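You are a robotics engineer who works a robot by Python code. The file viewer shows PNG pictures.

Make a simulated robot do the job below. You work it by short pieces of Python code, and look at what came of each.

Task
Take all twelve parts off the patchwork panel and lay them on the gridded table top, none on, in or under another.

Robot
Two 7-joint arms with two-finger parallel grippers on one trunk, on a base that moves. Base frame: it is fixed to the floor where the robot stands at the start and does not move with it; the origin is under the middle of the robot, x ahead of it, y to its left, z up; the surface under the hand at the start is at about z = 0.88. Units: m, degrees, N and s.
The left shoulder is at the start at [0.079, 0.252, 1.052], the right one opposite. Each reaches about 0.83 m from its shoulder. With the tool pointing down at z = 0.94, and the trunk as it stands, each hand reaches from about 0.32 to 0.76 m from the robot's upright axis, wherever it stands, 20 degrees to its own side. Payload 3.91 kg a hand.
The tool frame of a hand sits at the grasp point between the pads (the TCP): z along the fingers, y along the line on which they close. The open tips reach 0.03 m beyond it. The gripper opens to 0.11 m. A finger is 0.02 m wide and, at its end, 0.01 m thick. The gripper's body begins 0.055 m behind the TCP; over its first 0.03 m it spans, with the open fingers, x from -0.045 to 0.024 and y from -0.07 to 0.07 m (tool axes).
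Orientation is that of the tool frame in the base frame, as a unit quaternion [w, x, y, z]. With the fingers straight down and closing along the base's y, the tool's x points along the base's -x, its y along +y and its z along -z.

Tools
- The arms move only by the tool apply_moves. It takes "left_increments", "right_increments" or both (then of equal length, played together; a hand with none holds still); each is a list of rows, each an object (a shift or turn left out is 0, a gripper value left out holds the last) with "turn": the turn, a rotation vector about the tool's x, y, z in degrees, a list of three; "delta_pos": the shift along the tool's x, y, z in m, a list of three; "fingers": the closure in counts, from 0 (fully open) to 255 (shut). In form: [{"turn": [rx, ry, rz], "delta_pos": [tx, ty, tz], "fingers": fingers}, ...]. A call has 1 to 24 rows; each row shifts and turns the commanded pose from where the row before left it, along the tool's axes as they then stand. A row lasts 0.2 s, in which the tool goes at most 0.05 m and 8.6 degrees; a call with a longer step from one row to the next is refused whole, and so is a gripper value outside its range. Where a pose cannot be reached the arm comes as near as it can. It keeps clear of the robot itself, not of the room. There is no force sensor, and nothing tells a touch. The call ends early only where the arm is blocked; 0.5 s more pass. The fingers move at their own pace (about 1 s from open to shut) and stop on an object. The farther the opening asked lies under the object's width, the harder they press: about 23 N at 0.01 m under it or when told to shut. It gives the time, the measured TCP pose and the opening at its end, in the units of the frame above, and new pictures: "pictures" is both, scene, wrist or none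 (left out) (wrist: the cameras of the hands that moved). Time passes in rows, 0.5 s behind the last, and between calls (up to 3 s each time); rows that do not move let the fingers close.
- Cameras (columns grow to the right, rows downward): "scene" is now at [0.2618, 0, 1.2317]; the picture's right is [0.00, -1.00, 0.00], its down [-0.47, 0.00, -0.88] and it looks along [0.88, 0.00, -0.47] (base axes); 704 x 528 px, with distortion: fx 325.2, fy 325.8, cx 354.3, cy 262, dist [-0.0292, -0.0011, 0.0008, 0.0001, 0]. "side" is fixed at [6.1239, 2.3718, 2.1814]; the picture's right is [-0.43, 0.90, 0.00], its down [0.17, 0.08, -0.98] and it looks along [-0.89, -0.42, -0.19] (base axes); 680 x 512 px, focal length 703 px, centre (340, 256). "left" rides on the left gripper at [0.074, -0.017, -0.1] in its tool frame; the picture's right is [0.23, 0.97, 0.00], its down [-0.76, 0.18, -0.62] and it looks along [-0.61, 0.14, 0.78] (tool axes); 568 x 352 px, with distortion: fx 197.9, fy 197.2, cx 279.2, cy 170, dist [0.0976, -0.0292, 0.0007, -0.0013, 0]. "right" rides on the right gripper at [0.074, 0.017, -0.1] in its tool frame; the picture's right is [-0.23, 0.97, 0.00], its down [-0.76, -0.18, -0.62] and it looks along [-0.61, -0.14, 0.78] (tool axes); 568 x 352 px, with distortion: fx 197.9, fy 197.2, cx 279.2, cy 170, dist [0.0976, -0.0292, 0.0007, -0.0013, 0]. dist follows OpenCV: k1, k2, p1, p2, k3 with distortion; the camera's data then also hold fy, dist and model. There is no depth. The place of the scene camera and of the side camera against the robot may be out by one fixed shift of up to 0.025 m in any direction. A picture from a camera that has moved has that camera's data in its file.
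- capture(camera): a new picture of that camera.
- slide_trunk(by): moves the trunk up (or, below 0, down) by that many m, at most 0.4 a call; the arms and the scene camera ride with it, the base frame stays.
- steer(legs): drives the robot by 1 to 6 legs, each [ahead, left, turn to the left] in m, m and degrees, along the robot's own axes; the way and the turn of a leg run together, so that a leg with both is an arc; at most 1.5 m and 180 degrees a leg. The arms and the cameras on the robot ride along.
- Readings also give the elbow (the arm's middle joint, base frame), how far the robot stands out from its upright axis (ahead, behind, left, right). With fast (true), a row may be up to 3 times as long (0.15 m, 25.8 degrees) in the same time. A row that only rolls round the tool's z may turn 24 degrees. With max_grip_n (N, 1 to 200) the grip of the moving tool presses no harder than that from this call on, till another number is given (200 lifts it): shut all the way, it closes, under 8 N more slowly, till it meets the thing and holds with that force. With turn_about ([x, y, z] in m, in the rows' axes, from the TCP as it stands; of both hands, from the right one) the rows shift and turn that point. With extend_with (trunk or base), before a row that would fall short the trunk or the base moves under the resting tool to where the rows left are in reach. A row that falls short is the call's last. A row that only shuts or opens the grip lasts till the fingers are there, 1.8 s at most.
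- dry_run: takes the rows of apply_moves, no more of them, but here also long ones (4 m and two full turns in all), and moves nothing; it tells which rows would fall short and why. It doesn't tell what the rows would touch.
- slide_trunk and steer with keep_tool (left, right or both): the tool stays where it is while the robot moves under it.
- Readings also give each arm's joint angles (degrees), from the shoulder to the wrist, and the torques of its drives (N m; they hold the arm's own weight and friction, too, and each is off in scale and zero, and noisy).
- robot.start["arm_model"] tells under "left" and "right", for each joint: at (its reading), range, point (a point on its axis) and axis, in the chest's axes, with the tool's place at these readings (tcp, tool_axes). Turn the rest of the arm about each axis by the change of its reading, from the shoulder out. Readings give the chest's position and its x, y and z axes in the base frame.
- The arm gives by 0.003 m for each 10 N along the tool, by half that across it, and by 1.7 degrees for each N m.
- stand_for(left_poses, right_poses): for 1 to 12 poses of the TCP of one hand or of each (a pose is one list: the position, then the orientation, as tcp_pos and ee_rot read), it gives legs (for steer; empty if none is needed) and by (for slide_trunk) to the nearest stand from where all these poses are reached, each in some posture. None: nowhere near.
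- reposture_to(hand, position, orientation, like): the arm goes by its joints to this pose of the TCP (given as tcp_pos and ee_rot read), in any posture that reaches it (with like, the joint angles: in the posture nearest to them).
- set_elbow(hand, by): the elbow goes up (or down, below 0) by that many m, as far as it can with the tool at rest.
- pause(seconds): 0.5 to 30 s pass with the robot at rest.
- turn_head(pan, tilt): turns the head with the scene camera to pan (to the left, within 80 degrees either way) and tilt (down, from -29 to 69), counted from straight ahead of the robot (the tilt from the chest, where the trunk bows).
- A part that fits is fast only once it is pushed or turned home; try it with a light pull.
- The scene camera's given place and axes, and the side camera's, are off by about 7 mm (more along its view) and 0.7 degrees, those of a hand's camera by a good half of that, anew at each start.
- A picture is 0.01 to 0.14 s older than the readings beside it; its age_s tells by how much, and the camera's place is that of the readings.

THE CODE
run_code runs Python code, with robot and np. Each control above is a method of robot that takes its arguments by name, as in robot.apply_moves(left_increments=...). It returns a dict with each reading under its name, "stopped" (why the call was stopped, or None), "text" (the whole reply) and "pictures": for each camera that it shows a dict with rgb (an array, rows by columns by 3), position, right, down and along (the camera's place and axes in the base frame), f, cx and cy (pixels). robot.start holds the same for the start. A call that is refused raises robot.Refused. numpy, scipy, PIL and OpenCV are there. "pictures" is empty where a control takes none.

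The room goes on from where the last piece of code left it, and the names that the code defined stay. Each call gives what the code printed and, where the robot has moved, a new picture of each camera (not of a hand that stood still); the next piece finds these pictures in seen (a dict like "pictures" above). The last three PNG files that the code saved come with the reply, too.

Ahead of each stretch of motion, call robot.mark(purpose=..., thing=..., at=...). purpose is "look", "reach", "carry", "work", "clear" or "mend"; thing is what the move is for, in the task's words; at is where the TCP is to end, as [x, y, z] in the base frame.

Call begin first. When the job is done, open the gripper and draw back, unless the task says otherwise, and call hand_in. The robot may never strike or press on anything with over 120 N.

Request:
begin()

```text
The code runs in /workdir/runs/start0.
clock: 0.0
left_tcp_pos: [0.3426, 0.1273, 1.15]
left_ee_rot: [0.001, 0.001, 1.0, -0.002]
left_width: 0.11
left_joint angles: [148.0, 30.6, -63.0, 111.5, -51.6, 115.2, -84.8]
left_joint torques: [12.23, -0.38, 5.13, -2.38, 0.11, 0.08, 0.13]
left_elbow: [0.3454, 0.3986, 1.1939]
right_tcp_pos: [0.3758, -0.2122, 1.1153]
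right_ee_rot: [0.0, 0.001, 1.0, 0.001]
right_width: 0.1101
right_joint angles: [145.7, 46.5, -68.5, 115.5, -56.5, 115.2, -100.1]
right_joint torques: [12.54, -1.64, 8.73, -5.3, 0.15, 0.04, 0.06]
right_elbow: [0.3043, -0.4752, 1.1583]
trunk travel left (down, up): [-0.314, 0.2]
robot x, y, heading: [0.0038, -0.0006, -0.2]
stands out: [0.423, 0.313, 0.471, 0.547]
chest position: [0.0616, -0.0004, 1.0626]
chest axes: [[0.8401, 0.0, -0.5425], [0.0, 1.0, 0.0], [0.5425, 0.0, 0.8401]]
head pan, tilt: [0.0, 28.3]
at 0 s; pictures: scene, right, left, side
```

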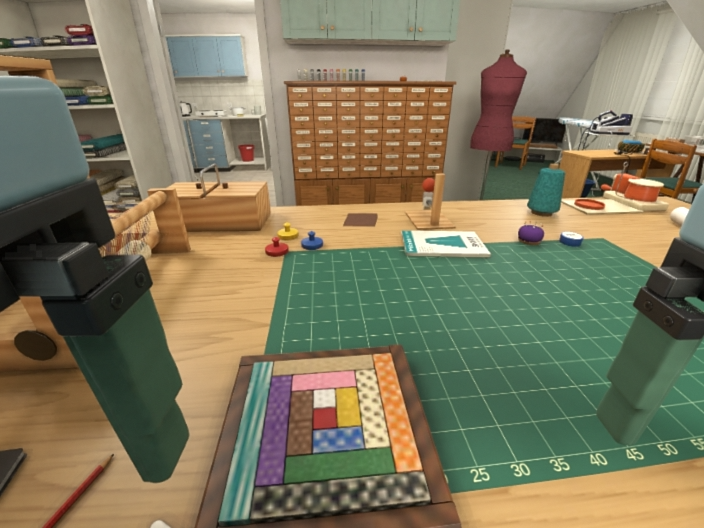

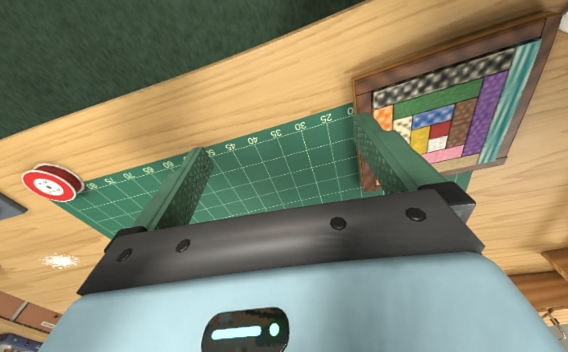

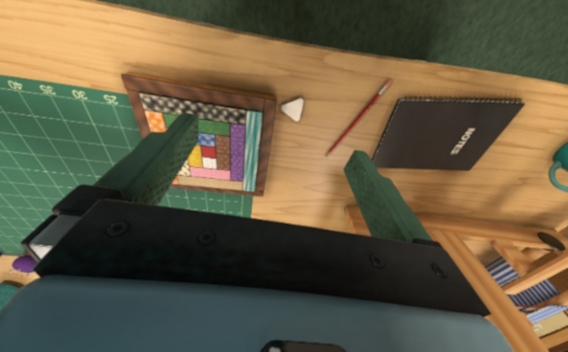

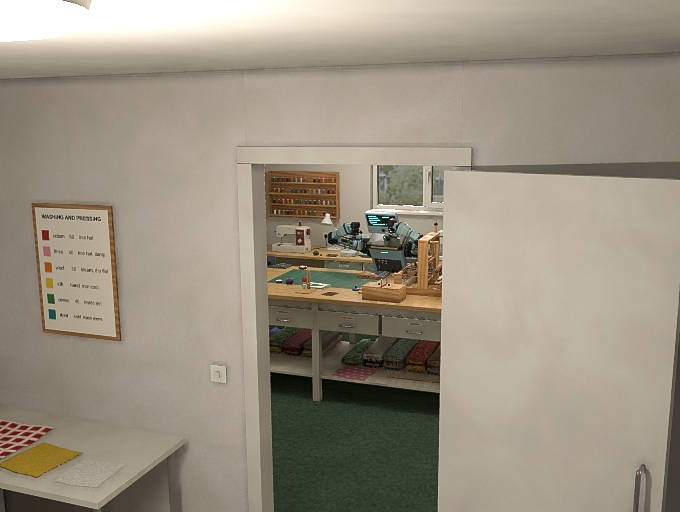

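```python
import cv2, json
from PIL import Image
S=robot.start
print(S.keys())
for k,v in S.items():
    if k not in('pictures','text'): print(k,v)
for k,p in S['pictures'].items():
    print(k,{a:(b if a!='rgb' else b.shape) for a,b in p.items()})
def save(img,name,box=None,s=3):
    if box is not None:
        x0,y0,x1,y1=box; img=img[y0:y1,x0:x1]
    img=cv2.resize(img,None,fx=s,fy=s,interpolation=cv2.INTER_CUBIC)
    Image.fromarray(img).save(name)
save(S['pictures']['scene']['rgb'],'a.png',(180,330,480,528),4)
save(S['pictures']['right']['rgb'],'b.png',(340,0,568,210),4)
save(S['pictures']['left']['rgb'],'c.png',(110,60,320,210),5)
```

```text
dict_keys(['stopped', 'text', 'clock', 'left_tcp_pos', 'left_ee_rot', 'left_width', 'left_joint angles', 'left_joint torques', 'left_elbow', 'right_tcp_pos', 'right_ee_rot', 'right_width', 'right_joint angles', 'right_joint torques', 'right_elbow', 'trunk travel left (down, up)', 'robot x, y, heading', 'stands out', 'chest position', 'chest axes', 'head pan, tilt', 'pictures', 'arm_model'])
stopped None
clock 0.0
left_tcp_pos [0.3426, 0.1273, 1.15]
left_ee_rot [0.001, 0.001, 1.0, -0.002]
left_width 0.11
left_joint angles [148.0, 30.6, -63.0, 111.5, -51.6, 115.2, -84.8]
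left_joint torques [12.23, -0.38, 5.13, -2.38, 0.11, 0.08, 0.13]
left_elbow [0.3454, 0.3986, 1.1939]
right_tcp_pos [0.3758, -0.2122, 1.1153]
right_ee_rot [0.0, 0.001, 1.0, 0.001]
right_width 0.1101
right_joint angles [145.7, 46.5, -68.5, 115.5, -56.5, 115.2, -100.1]
right_joint torques [12.54, -1.64, 8.73, -5.3, 0.15, 0.04, 0.06]
right_elbow [0.3043, -0.4752, 1.1583]
trunk travel left (down, up) [-0.314, 0.2]
robot x, y, heading [0.0038, -0.0006, -0.2]
stands out [0.423, 0.313, 0.471, 0.547]
chest position [0.0616, -0.0004, 1.0626]
chest axes [[0.8401, 0.0, -0.5425], [0.0, 1.0, 0.0], [0.5425, 0.0, 0.8401]]
head pan, tilt [0.0, 28.3]
arm_model {'left': {'at': [148.05, 30.56, -63.03, 111.51, -51.63, 115.16, -84.76], 'range': [[-66.0, 170.0], [-23.0, 147.0], [-147.0, 147.0], [2.0, 144.0], [-164.0, 164.0], [-115.0, 115.0], [-172.0, 172.0]], 'point': [[0.02, 0.182, 0.0], [0.02, 0.252, 0.0], [0.0655, 0.3028, 0.0729], [0.1673, 0.3982, 0.2619], [0.1488, 0.3154, 0.3199], [0.0857, 0.1273, 0.3853], [0.1156, 0.1272, 0.3391]], 'axis': [[0.0, -1.0, 0.0], [-0.8485, 0.0, 0.5292], [-0.4557, -0.5085, -0.7306], [0.8783, -0.3904, -0.276], [0.3019, 0.9005, -0.3131], [0.8359, -0.0921, 0.5411], [-0.5432, 0.0019, 0.8396]], 'slides': [False, False, False, False, False, False, False], 'tcp': [0.1889, 0.127, 0.2258], 'tool_axes': [[-0.8396, 0.0009, -0.5432], [0.0018, 1.0, -0.0011], [0.5432, -0.0019, -0.8396]]}, 'right': {'at': [145.67, 46.52, -68.51, 115.49, -56.49, 115.16, -100.12], 'range': [[-66.0, 170.0], [-23.0, 147.0], [-147.0, 147.0], [2.0, 144.0], [-164.0, 164.0], [-115.0, 115.0], [-172.0, 172.0]], 'point': [[0.02, -0.182, 0.0], [0.02, -0.252, 0.0], [0.0587, -0.3244, 0.0567], [0.1515, -0.4743, 0.212], [0.1536, -0.3982, 0.281], [0.1335, -0.2122, 0.3741], [0.1633, -0.2121, 0.3278]], 'axis':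 [[0.0, -1.0, 0.0], [0.8258, 0.0, -0.564], [0.3881, -0.7256, 0.5682], [-0.9183, -0.252, 0.3054], [-0.0963, 0.8902, 0.4453], [-0.8272, 0.1772, -0.5332], [0.542, 0.0013, -0.8404]], 'slides': [False, False, False, False, False, False, False], 'tcp': [0.2364, -0.2119, 0.2144], 'tool_axes': [[-0.8404, 0.0016, -0.542], [0.0006, 1.0, 0.002], [0.542, 0.0013, -0.8404]]}}
scene {'position': array([0.2618, 0.    , 1.2317]), 'right': array([ 0., -1.,  0.]), 'down': array([-0.4734,  0.    , -0.8809]), 'along': array([ 0.8809,  0.    , -0.4734]), 'f': 325.2, 'cx': 354.3, 'cy': 262.0, 'fy': 325.8, 'dist': array([-0.0292, -0.0011,  0.0008,  0.0001,  0.    ]), 'model': 'radial', 'age_s': 0.027, 'rgb': (528, 704, 3)}
right {'position': array([ 0.3044, -0.1941,  1.2155]), 'right': array([ 2.306e-01,  9.731e-01, -1.000e-04]), 'down': array([ 0.7614, -0.1805,  0.6226]), 'along': array([ 0.6058, -0.1436, -0.7825]), 'f': 197.9, 'cx': 279.2, 'cy': 170.0, 'fy': 197.2, 'dist': array([ 0.0976, -0.0292,  0.0007, -0.0013,  0.    ]), 'model': 'radial', 'age_s': 0.043, 'rgb': (352, 568, 3)}
left {'position': array([0.269 , 0.1103, 1.2511]), 'right': array([-0.225 ,  0.9743, -0.0027]), 'down': array([0.7607, 0.1774, 0.6243]), 'along': array([ 0.6088,  0.1384, -0.7812]), 'f': 197.9, 'cx': 279.2, 'cy': 170.0, 'fy': 197.2, 'dist': array([ 0.0976, -0.0292,  0.0007, -0.0013,  0.    ]), 'model': 'radial', 'age_s': 0.039, 'rgb': (352, 568, 3)}
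side {'position': array([6.1239, 2.3718, 2.1814]), 'right': array([-0.4311,  0.9023,  0.    ]), 'down': array([ 0.1674,  0.08  , -0.9826]), 'along': array([-0.8866, -0.4237, -0.1856]), 'f': 703.4, 'cx': 340.0, 'cy': 256.0, 'age_s': 0.085, 'rgb': (512, 680, 3)}
at 0 s; pictures: a.png, b.png, c.png
```

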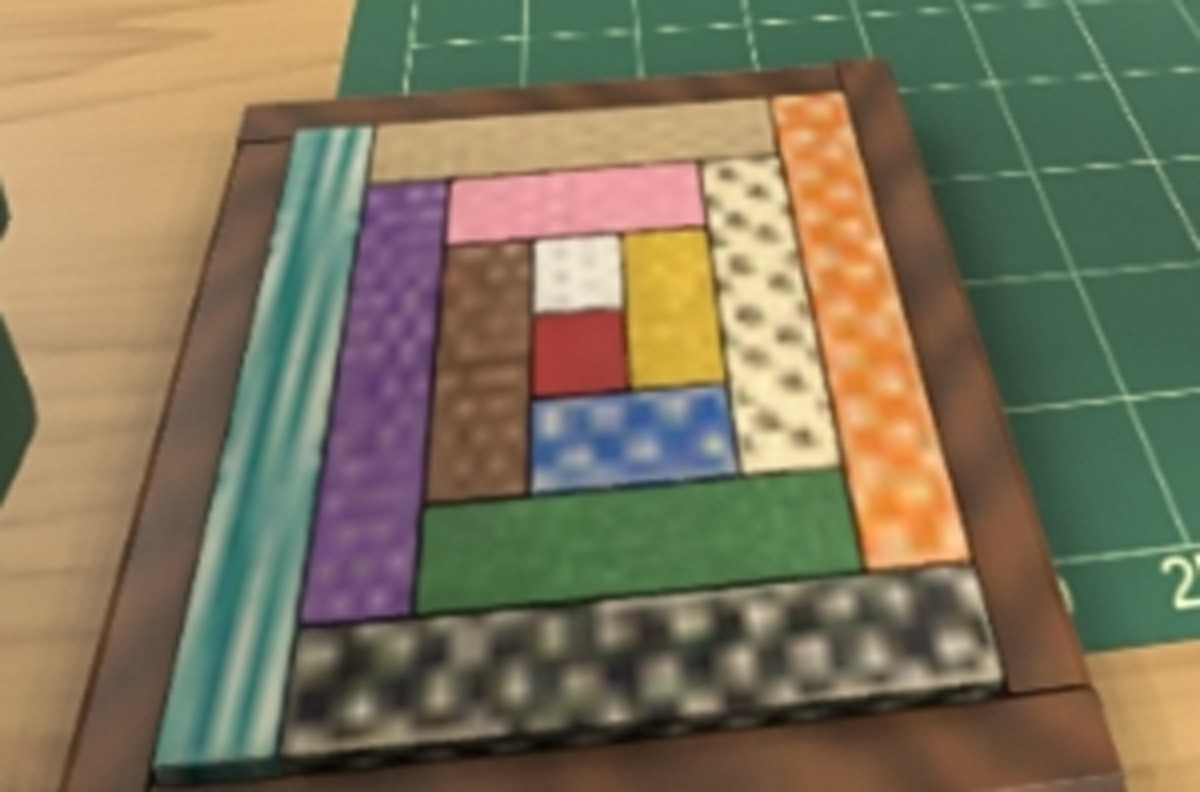

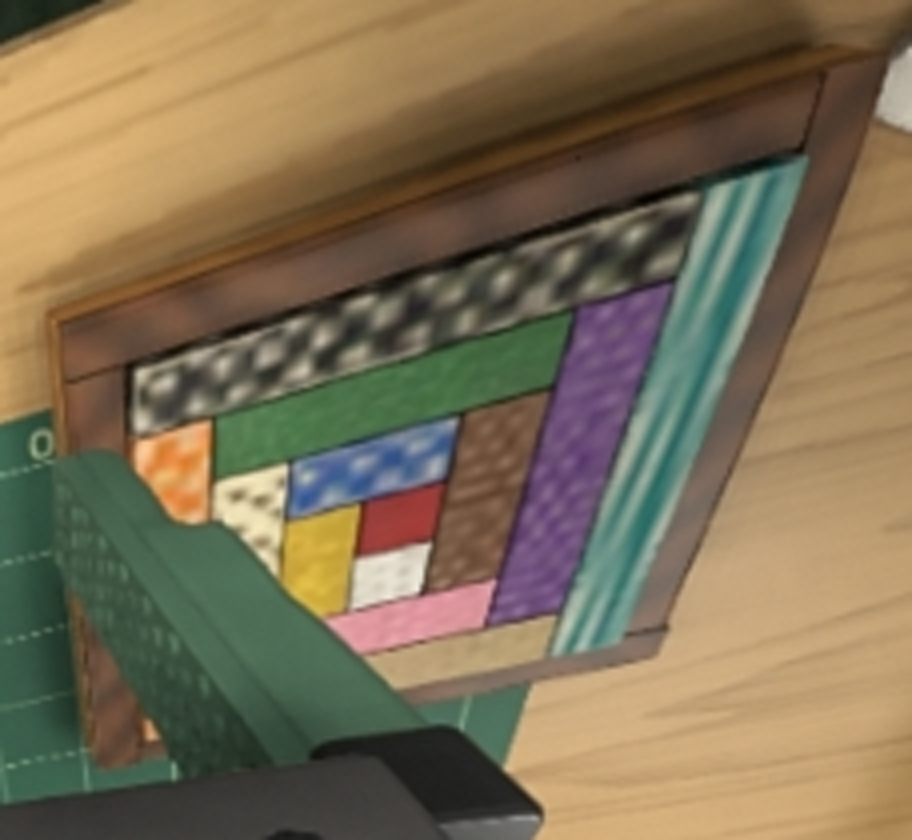

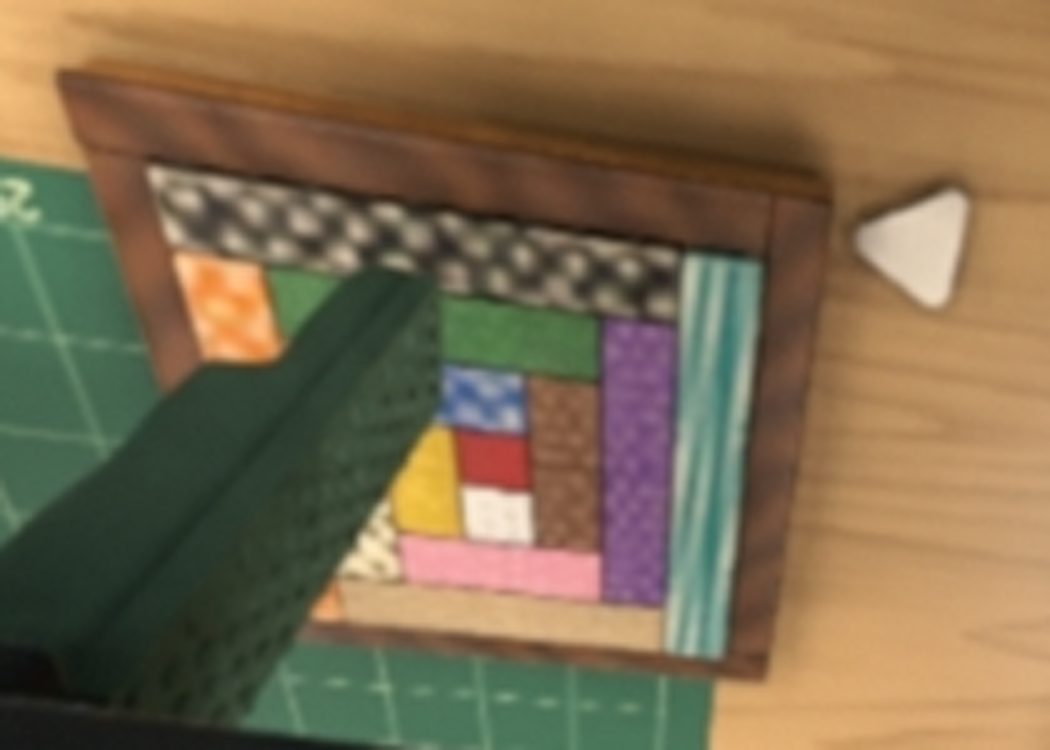

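```python
robot.mark(purpose="look", thing="patchwork panel", at=S['right_tcp_pos'])
r=robot.turn_head(pan=5,tilt=55)
print(r['text'])
P1=r['pictures']['scene']
print({a:(b if a!='rgb' else b.shape) for a,b in P1.items()})
```

```text
clock: 1.0
left_tcp_pos: [0.3426, 0.1273, 1.15]
left_ee_rot: [0.001, 0.0, 1.0, -0.002]
left_width: 0.11
left_joint angles: [148.0, 30.6, -63.0, 111.5, -51.6, 115.2, -84.8]
left_joint torques: [12.17, -0.37, 4.89, -2.39, 0.14, 0.11, 0.2]
left_elbow: [0.3454, 0.3986, 1.1939]
right_tcp_pos: [0.3758, -0.2123, 1.1153]
right_ee_rot: [0.0, 0.001, 1.0, 0.001]
right_width: 0.1101
right_joint angles: [145.7, 46.5, -68.5, 115.5, -56.5, 115.2, -100.1]
right_joint torques: [12.88, -1.49, 8.25, -5.21, 0.09, 0.0, 0.02]
right_elbow: [0.3043, -0.4752, 1.1583]
trunk travel left (down, up): [-0.314, 0.2]
robot x, y, heading: [0.0038, -0.0006, -0.2]
stands out: [0.423, 0.313, 0.471, 0.547]
chest position: [0.0616, -0.0004, 1.0626]
chest axes: [[0.8401, 0.0, -0.5425], [0.0, 1.0, 0.0], [0.5425, 0.0, 0.8401]]
head pan, tilt: [0.6, 31.6]
cut short: leg 1
{'position': array([0.2595, 0.0013, 1.2247]), 'right': array([ 0.0112, -0.9999,  0.    ]), 'down': array([-0.5243, -0.0059, -0.8515]), 'along': array([ 0.8515,  0.0095, -0.5243]), 'f': 325.2, 'cx': 354.3, 'cy': 262.0, 'fy': 325.8, 'dist': array([-0.0292, -0.0011,  0.0008,  0.0001,  0.    ]), 'model': 'radial', 'age_s': 0.037, 'rgb': (528, 704, 3)}
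at 1 s; pictures: scene, side
```

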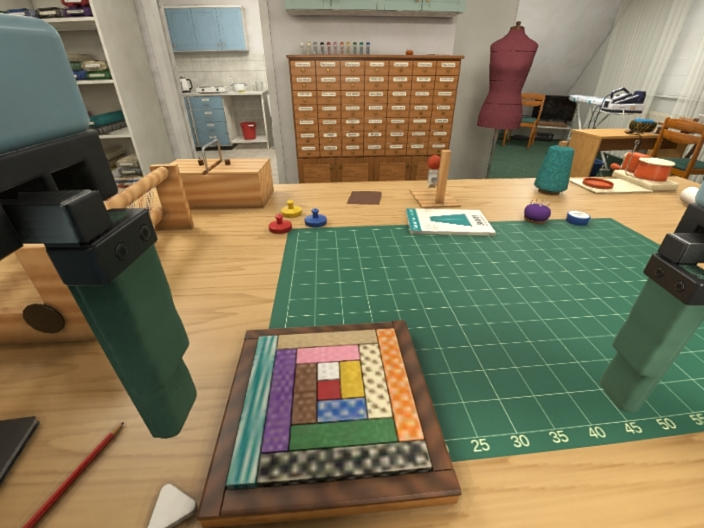

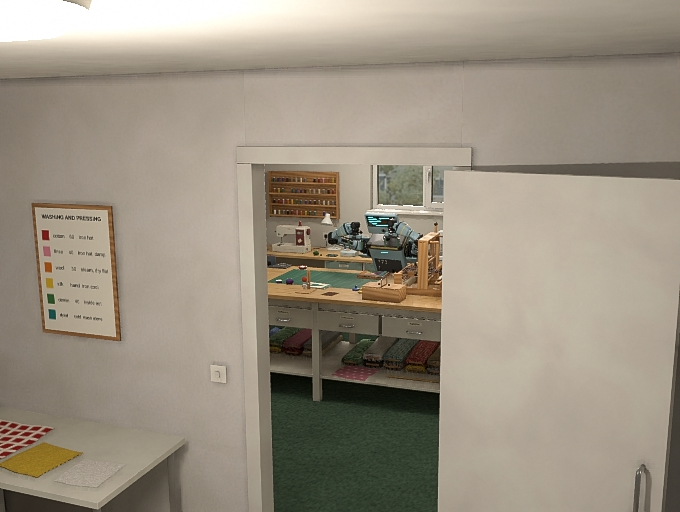

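```python
from scipy.optimize import least_squares
from scipy.spatial.transform import Rotation as Rot
def K(p): return np.array([[p['f'],0,p['cx']],[0,p.get('fy',p['f']),p['cy']],[0,0,1.]])
def D(p): return np.array(p.get('dist',np.zeros(5)),float)
def Rm(p): return np.array([p['right'],p['down'],p['along']],float)
def proj(p,X):
    X=np.atleast_2d(np.array(X,float)); c=(X-p['position'])@Rm(p).T
    uv,_=cv2.projectPoints(c,np.zeros(3),np.zeros(3),K(p),D(p)); return uv.reshape(-1,2)
def ray(p,uv):
    uv=np.array(uv,float).reshape(-1,1,2)
    n=cv2.undistortPointsIter(uv,K(p),D(p),None,None,(3,50,1e-9)).reshape(-1,2)
    d=np.c_[n,np.ones(len(n))]@Rm(p); return d/np.linalg.norm(d,axis=1,keepdims=True)
def onz(p,uv,z):
    d=ray(p,uv); t=(z-p['position'][2])/d[:,2]; return p['position']+d*t[:,None]
def tri(obs):
    A=np.zeros((3,3));b=np.zeros(3)
    for p,uv in obs:
        d=ray(p,uv)[0];M=np.eye(3)-np.outer(d,d);A+=M;b+=M@p['position']
    X=np.linalg.solve(A,b); return X,[np.round(proj(p,X)[0]-uv,1) for p,uv in obs]
caps={}
for c in ['scene','left','right']:
    ims=[]
    for i in range(6):
        q=robot.capture(camera=c)['pictures'][c]; ims.append(q['rgb'].astype(float))
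    q=dict(q); q['rgb']=np.mean(ims,0).round().astype(np.uint8); caps[c]=q
    print(c,q['position'],np.std(ims,0).mean())
save(caps['scene']['rgb'],'a.png',(190,310,470,528),5)
save(caps['scene']['rgb'],'b.png',(190,440,330,528),10)
save(caps['scene']['rgb'],'c.png',(340,410,480,528),10)
```

```text
scene [0.2595 0.0013 1.2247] 0.6797016798442277
left [0.269  0.1103 1.2512] 2.7107421543353203
right [ 0.3044 -0.1941  1.2155] 6.331363504391707
at 1 s; pictures: a.png, b.png, c.png
```

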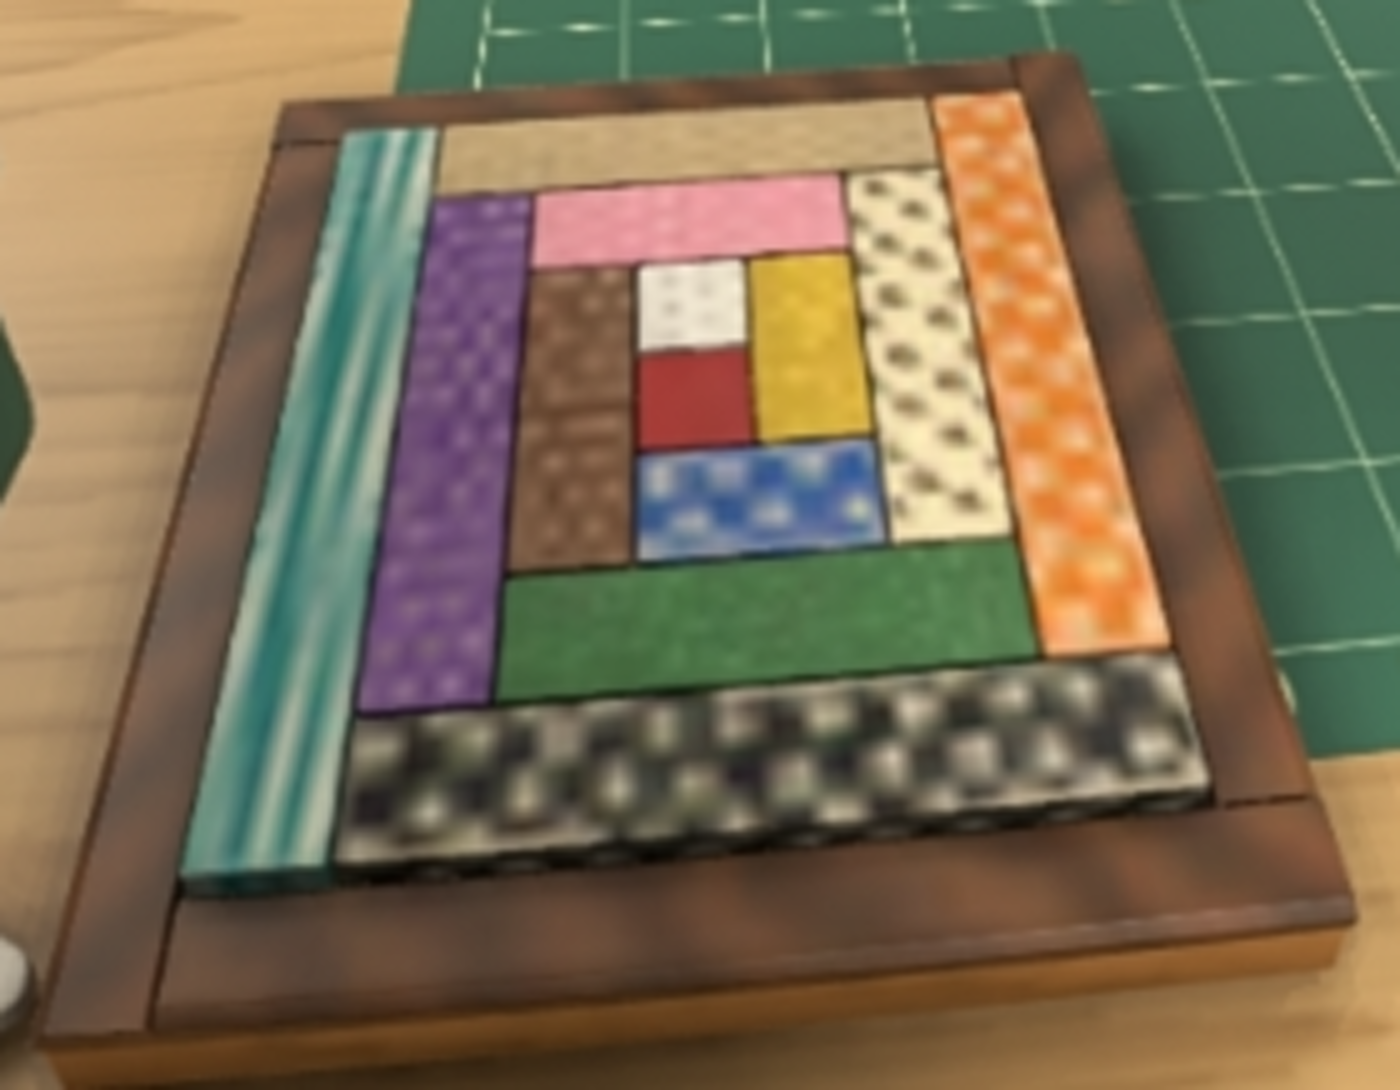

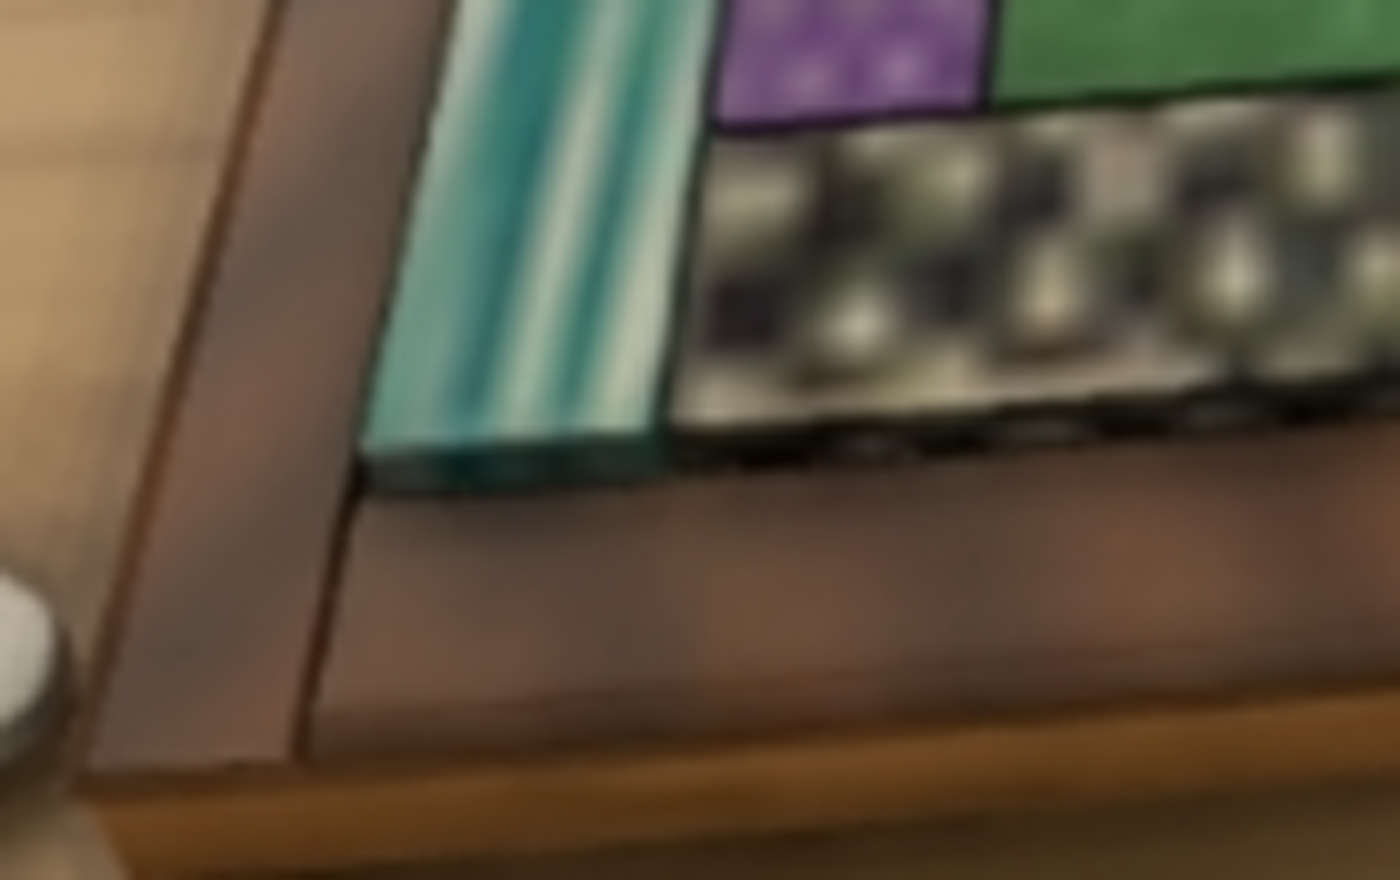

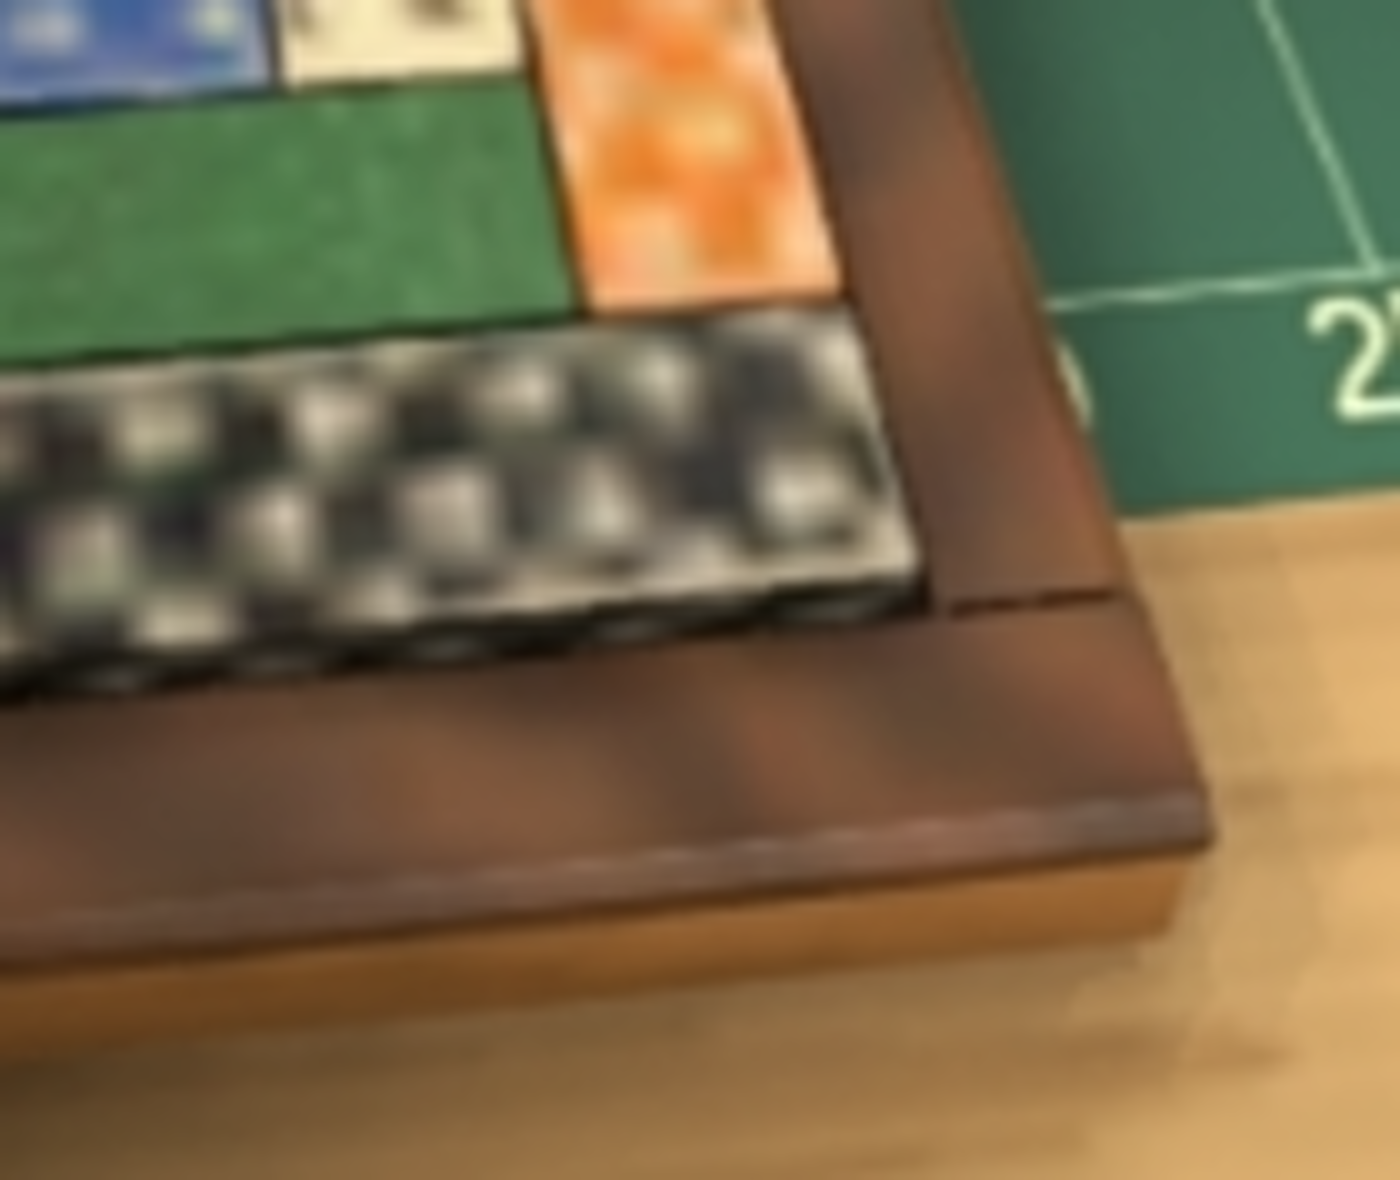

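```python
for c in ['scene','left','right']:
    ims=[]
    for i in range(16):
        q=robot.capture(camera=c)['pictures'][c]; ims.append(q['rgb'].astype(float))
    q=dict(q); q['rgb']=np.mean(ims,0).round().astype(np.uint8); caps[c]=q
def savegrid(img,name,box,s,step=10,gamma=1.0):
    x0,y0,x1,y1=box; im=img[y0:y1,x0:x1]
    if gamma!=1: im=(255*(im/255.)**gamma).astype(np.uint8)
    im=cv2.resize(im,None,fx=s,fy=s,interpolation=cv2.INTER_CUBIC).copy()
    for x in range((x0//step+1)*step,x1,step):
        X=int((x-x0+.5)*s); cv2.line(im,(X,0),(X,8),(255,255,0),1); cv2.putText(im,str(x),(X-12,20),0,.4,(255,255,0),1)
    for y in range((y0//step+1)*step,y1,step):
        Y=int((y-y0+.5)*s); cv2.line(im,(0,Y),(8,Y),(255,255,0),1); cv2.putText(im,str(y),(10,Y+4),0,.4,(255,255,0),1)
    Image.fromarray(im).save(name)
savegrid(caps['right']['rgb'],'a.png',(345,0,568,200),6,gamma=.8)
savegrid(caps['left']['rgb'],'b.png',(115,65,285,205),8,gamma=.8)
savegrid(caps['scene']['rgb'],'c.png',(190,310,470,528),5,gamma=.7)
```

```text
at 1 s; pictures: a.png, b.png, c.png
```

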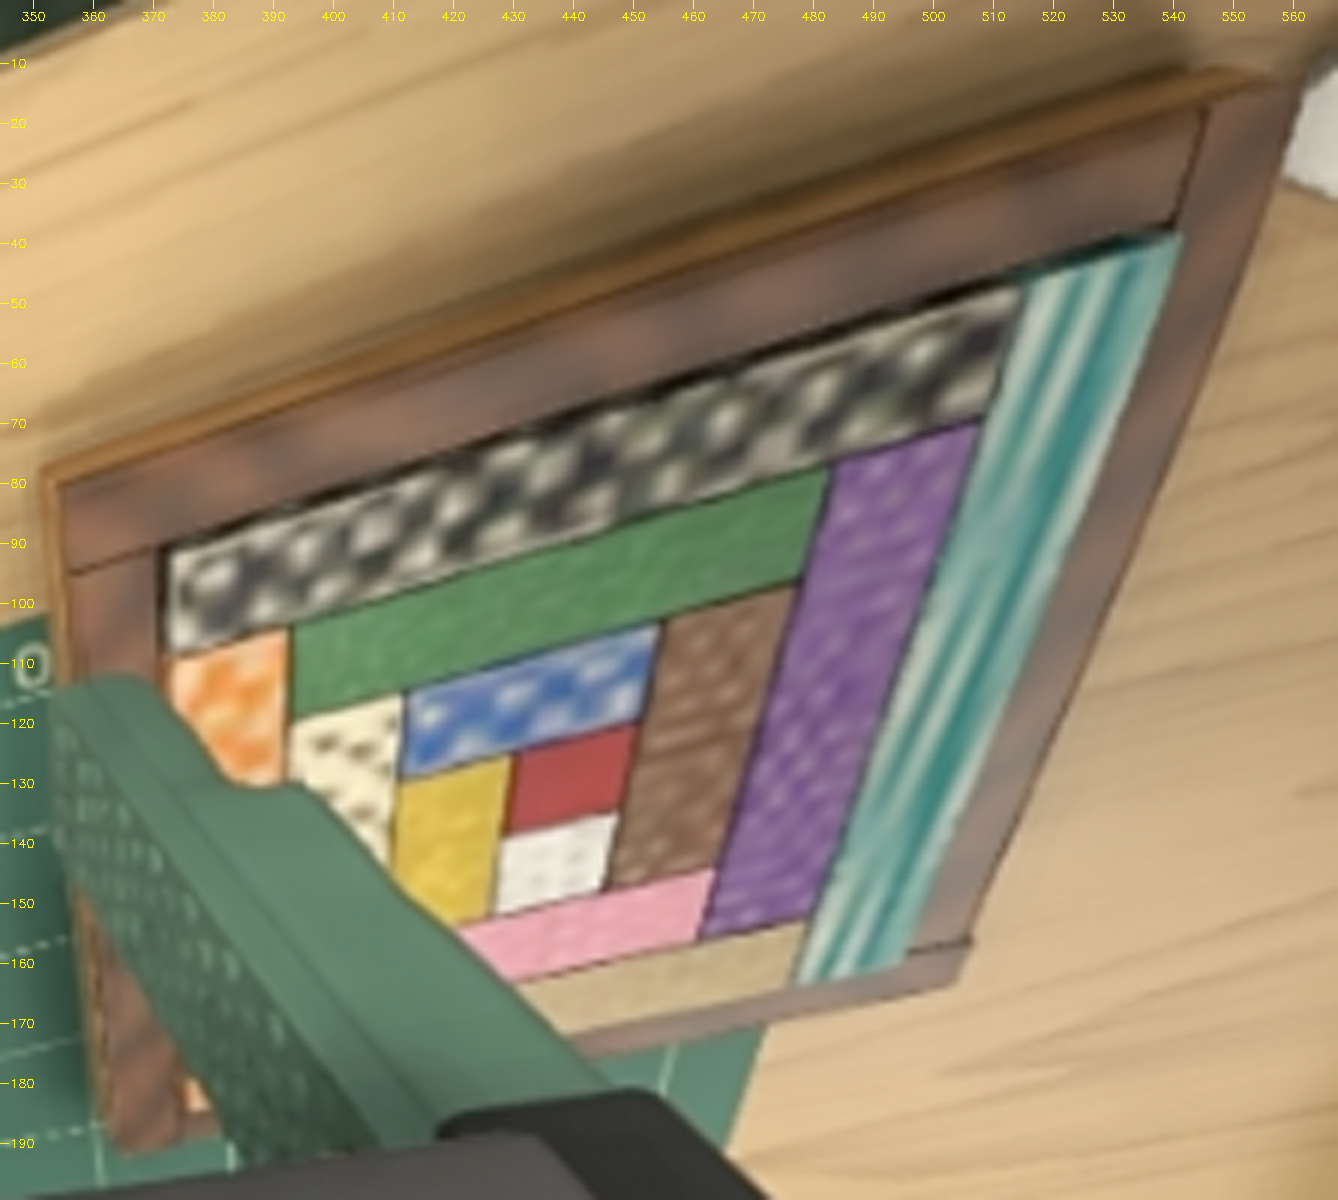

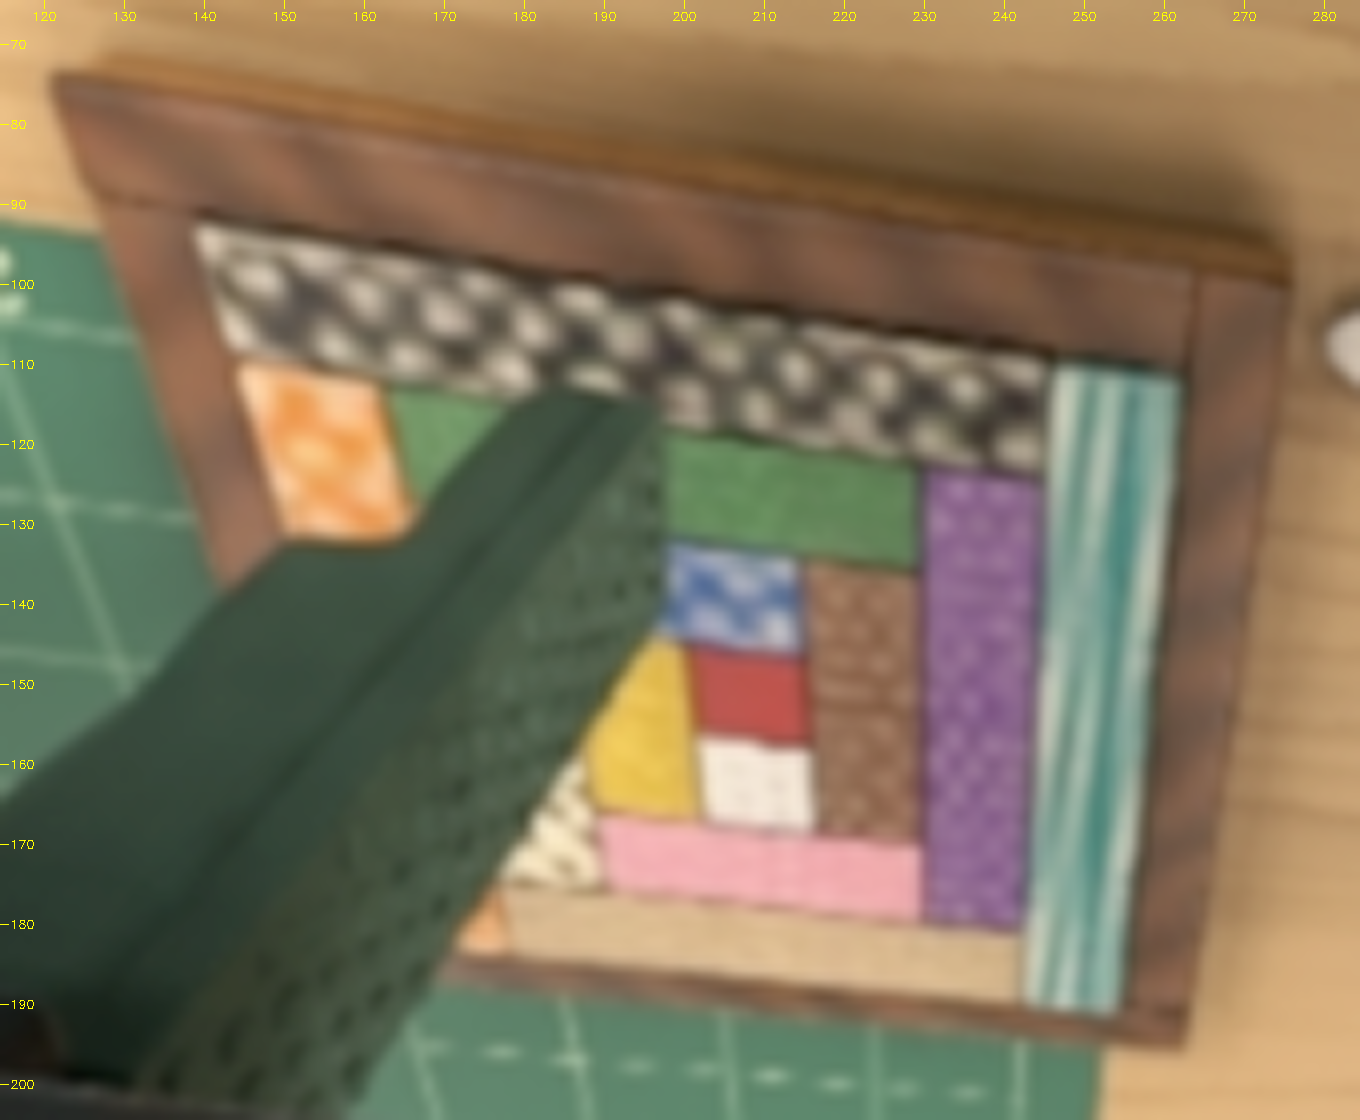

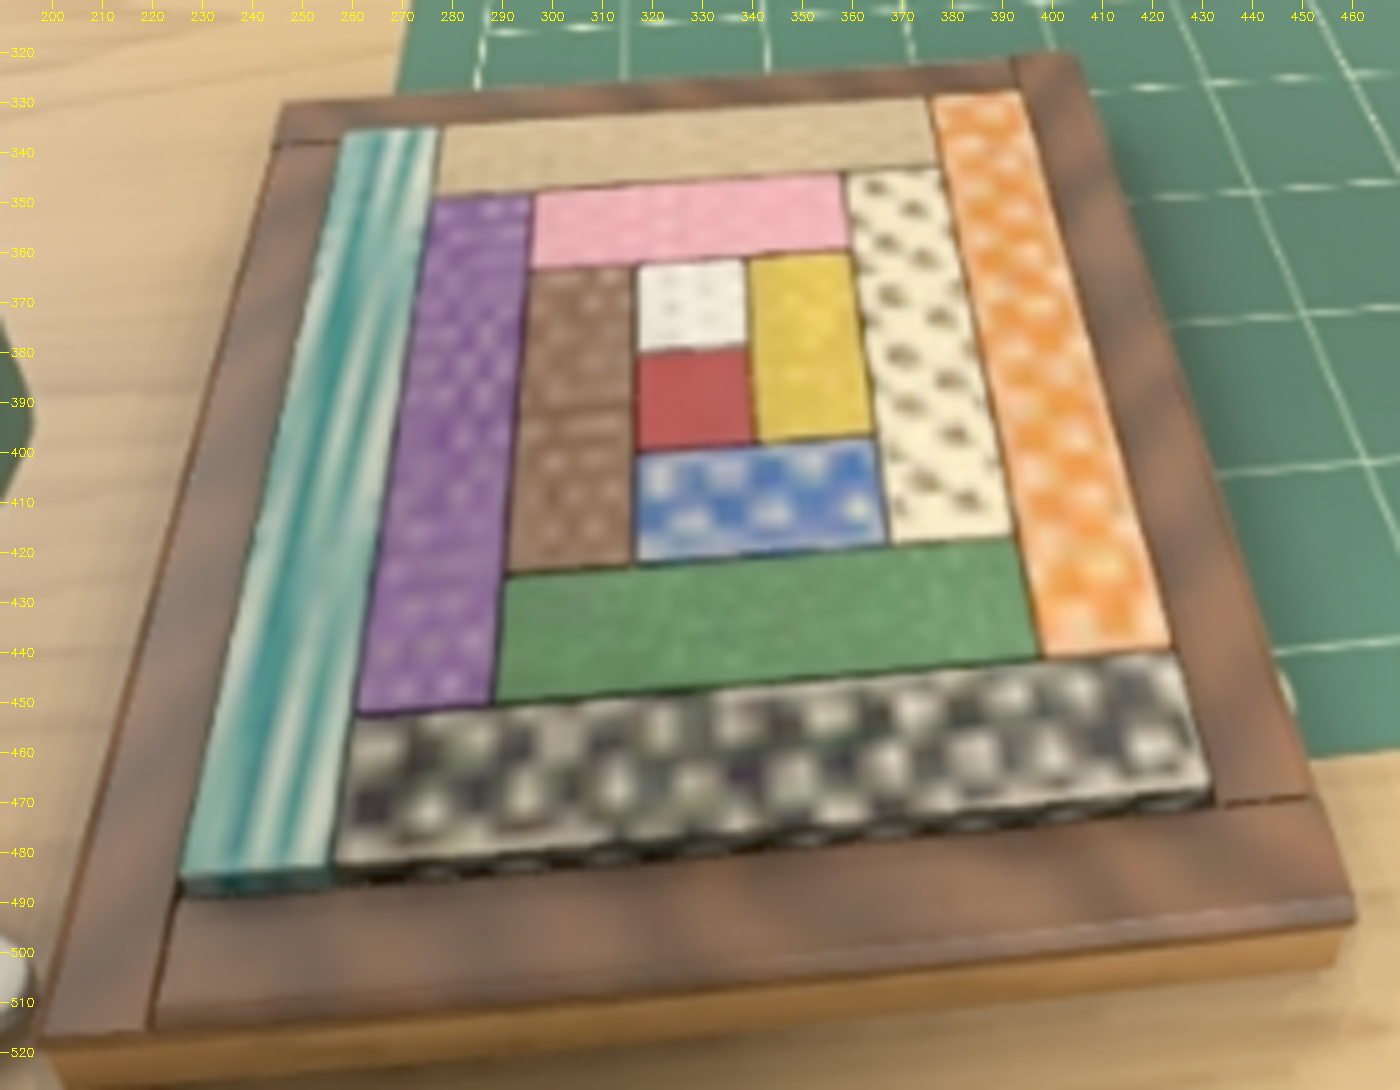

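```python
def cv_(d,off,s): return {k:np.array(off)+np.array(v)/s-.5 for k,v in d.items()}
J={}
J['scene']=cv_({(0,0):(181,878),(1,0):(332,867),(7,0):(1211,787),(1,1):(356,715),(2,1):(493,704),(6,1):(1040,658),(7,1):(1173,649),(2,2):(505,574),(3,2):(634,564),(5,2):(889,544),(6,2):(1014,535),(3,3):(635,452),(4,3):(757,443),(5,3):(874,436),(3,4):(636,351),(4,4):(750,345),(2,5):(528,269),(3,5):(636,263),(4,5):(746,257),(5,5):(851,251),(1,6):(434,198),(2,6):(534,193),(5,6):(844,173),(6,6):(942,167),(0,7):(344,130),(1,7):(440,127),(6,7):(928,97),(7,7):(1020,91)},(190,310),5)
J['right']=cv_({(0,0):(1183,232),(1,0):(1024,283),(7,0):(167,551),(1,1):(985,420),(2,1):(833,463),(6,1):(290,626),(7,1):(168,657),(2,2):(800,583),(3,2):(664,622),(5,2):(404,693),(6,2):(290,724),(3,3):(638,725),(4,3):(513,755),(5,3):(399,783),(3,4):(618,812),(4,4):(503,838),(2,5):(714,868),(3,5):(606,891),(4,5):(494,915),(1,6):(808,919),(2,6):(698,941),(0,7):(905,962),(1,7):(793,986)},(345,0),6)
J['left']=cv_({(0,0):(1180,376),(1,0):(1052,364),(7,0):(192,224),(1,1):(1043,478),(2,1):(921,463),(6,1):(381,381),(7,1):(235,361),(2,2):(921,571),(3,2):(804,559),(3,3):(808,655),(4,3):(687,645),(3,4):(812,745),(4,4):(695,735),(2,5):(921,843),(3,5):(817,834),(4,5):(701,823),(5,5):(594,813),(1,6):(1026,933),(2,6):(921,923),(5,6):(605,893),(0,7):(1119,1013),(1,7):(1024,1005),(6,7):(508,955)},(115,65),8)
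def adj(p,e):
    q=dict(p); R=Rm(p); q['position']=p['position']+e[:3]@R
    R2=Rot.from_rotvec(e[3:6]).as_matrix()@R; q['right'],q['down'],q['along']=R2; return q
def pan(par,i,j,dz=0):
    cx,cy,z,yaw,u=par[:5]; a=np.array([np.cos(yaw),np.sin(yaw),0]); b=np.array([np.sin(yaw),-np.cos(yaw),0])
    return np.array([cx,cy,z+dz])+a*(j-3.5)*u+b*(i-3.5)*u
cams=['scene','left','right']
sig={'scene':[.012]*3+[.012]*3,'left':[.003]*3+[.005]*3,'right':[.003]*3+[.005]*3}
def res(x):
    r=[]
    for n,c in enumerate(cams):
        e=x[5+6*n:11+6*n]; q=adj(caps[c],e)
        X=np.array([pan(x,*k) for k in J[c]]); r+=list(((proj(q,X)-np.array(list(J[c].values())))/.4).ravel()); r+=list(e/sig[c])
    return np.array(r)
x0=np.r_[.5,.03,.92,.05,.025,np.zeros(18)]
so=least_squares(res,x0,x_scale=.01); x=so.x
print(x[:5],np.degrees(x[3]),so.cost,len(so.fun)); print(np.round(x[5:].reshape(3,6),4))
print('sd',np.sqrt(np.diag(np.linalg.inv(so.jac.T@so.jac)))[:5])
PAR=x[:5].copy(); E={c:x[5+6*n:11+6*n].copy() for n,c in enumerate(cams)}
A={c:adj(caps[c],E[c]) for c in cams}
def loc(X,par=None):
    par=PAR if par is None else par
    cx,cy,z,yaw,u=par[:5]; a=np.array([np.cos(yaw),np.sin(yaw),0]); b=np.array([np.sin(yaw),-np.cos(yaw),0])
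    d=X-np.array([cx,cy,z]); return np.round([d@b*1000,d@a*1000,d[2]*1000],1)
def s_(X,Y): return np.array([190,310])+np.array([X,Y])/5-.5
def r_(X,Y): return np.array([345,0])+np.array([X,Y])/6-.5
def l_(X,Y): return np.array([115,65])+np.array([X,Y])/8-.5
for name,o in {'frame NR':dict(scene=s_(1357,918),right=r_(62,487),left=l_(50,75)),
 'board NR bottom':dict(scene=s_(1335,963),right=r_(40,468),left=l_(105,60)),
 'frame FL':dict(scene=s_(284,102),right=r_(957,984),left=l_(1186,1050)),
 'seam FL':dict(scene=s_(272,148),right=r_(975,938),left=l_(1192,1003)),
 'seam NR':dict(scene=s_(1313,796),right=r_(68,577),left=l_(90,191)),
 'seam NL':dict(scene=s_(148,1030),right=r_(1208,108),left=l_(1198,270)),
 'frame NL':dict(scene=s_(42,1045),right=r_(1305,82),left=l_(1292,285)),
 'frame FR':dict(scene=s_(1076,52),right=r_(112,1155)),
 }.items():
    X,e=tri([(A[c],uv) for c,uv in o.items()]); print(name,np.round(X,4),loc(X),e)
```

```text
[0.51927328 0.02448012 0.90587603 0.08486068 0.02829722] 4.862158760793635 62.84790741714001 166
[[ 0.006  -0.0172 -0.0044 -0.0024 -0.0144 -0.0041]
 [ 0.0003 -0.0009  0.0045 -0.0057 -0.0094  0.0004]
 [-0.0009  0.0002 -0.0037 -0.0035  0.0056  0.0021]]
sd [0.00419941 0.00258026 0.00551432 0.00353624 0.00042299]
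frame NR [ 0.4083 -0.1065  0.8991] [ 121.1 -121.7   -6.8] [array([-0.7, -0.2]), array([-0.1,  0.2]), array([-0.3, -0.4])]
board NR bottom [ 0.4089 -0.1065  0.8802] [ 121.2 -121.1  -25.7] [array([ 0. , -0.9]), array([0.1, 0.5]), array([ 0.1, -0.9])]
frame FL [0.6257 0.1548 0.9009] [-120.8  117.1   -5. ] [array([-0.2,  0.3]), array([0. , 0.1]), array([-0.1,  0.1])]
seam FL [0.6073 0.1531 0.9001] [-120.7   98.6   -5.8] [array([-0.1,  0.4]), array([-0. , -0.3]), array([-0.1,  0.4])]
seam NR [ 0.4305 -0.1045  0.8986] [121.  -99.4  -7.3] [array([ 0. , -0.1]), array([-0. , -0.1]), array([0.1, 0.1])]
seam NL [0.3895 0.1144 0.9007] [-100.6 -121.7   -5.1] [array([-0.1, -0.5]), array([-0. , -0.3]), array([-0., -0.])]
frame NL [0.3883 0.1343 0.8988] [-120.5 -121.2   -7.1] [array([-0.9, -1.4]), array([-0.5, -0.6]), array([-0.3, -0.2])]
frame FR [ 0.655  -0.0872  0.895 ] [122.8 125.8 -10.8] [array([0. , 0.3]), array([0.1, 0.2])]
at 1 s; pictures: none, as the robot has not moved
```

```python
from scipy.ndimage import map_coordinates
def sample(p,X):
    uv=proj(p,X.reshape(-1,3)); out=np.stack([map_coordinates(p['rgb'][...,c].astype(float),[uv[:,1],uv[:,0]],order=3,mode='nearest') for c in range(3)],-1)
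    return out.reshape(X.shape[:-1]+(3,))
def W(b,a,dz,par=None):
    par=PAR if par is None else par
    cx,cy,z,yaw,u=par[:5]; av=np.array([np.cos(yaw),np.sin(yaw),0]); bv=np.array([np.sin(yaw),-np.cos(yaw),0])
    b,a,dz=np.broadcast_arrays(np.array(b,float),np.array(a,float),np.array(dz,float))
    return np.array([cx,cy,z])+b[...,None]*bv+a[...,None]*av+dz[...,None]*np.array([0,0,1.])
# near face seen as vertical plane a=-0.1215
bb,zz=np.meshgrid(np.arange(-.135,.135,.0002),np.arange(.02,-.04,-.0002))
ims=[sample(A[c],W(bb,-.1215,zz)) for c in cams]
im=np.clip(np.vstack(ims),0,255); im=(255*(im/255)**.7).astype(np.uint8)
Image.fromarray(im).save('a.png')
aa,zz=np.meshgrid(np.arange(-.135,.135,.0002),np.arange(.03,-.04,-.0002))
im=np.clip(sample(A['right'],W(.121,aa,zz)),0,255); Image.fromarray((255*(im/255)**.7).astype(np.uint8)).save('b.png')
# top view of table
xx,yy=np.meshgrid(np.arange(1.25,.28,-.001),np.arange(.5,-.8,-.001),indexing='ij')
X=np.stack([xx,yy,0*xx+.88],-1); im=np.clip(sample(A['scene'],X),0,255).astype(np.uint8).copy()
for v in np.arange(.3,1.25,.1): cv2.putText(im,'%.1f'%v,(0,int((1.25-v)*1000)+4),0,.5,(255,255,0),1); cv2.line(im,(28,int((1.25-v)*1000)),(40,int((1.25-v)*1000)),(255,255,0))
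for v in np.arange(-.7,.5,.1): cv2.putText(im,'%.1f'%v,(int((.5-v)*1000)-14,14),0,.5,(255,255,0),1); cv2.line(im,(int((.5-v)*1000),18),(int((.5-v)*1000),30),(255,255,0))
Image.fromarray(im).save('c.png')
```

```text
at 1 s; pictures: a.png, b.png, c.png
```

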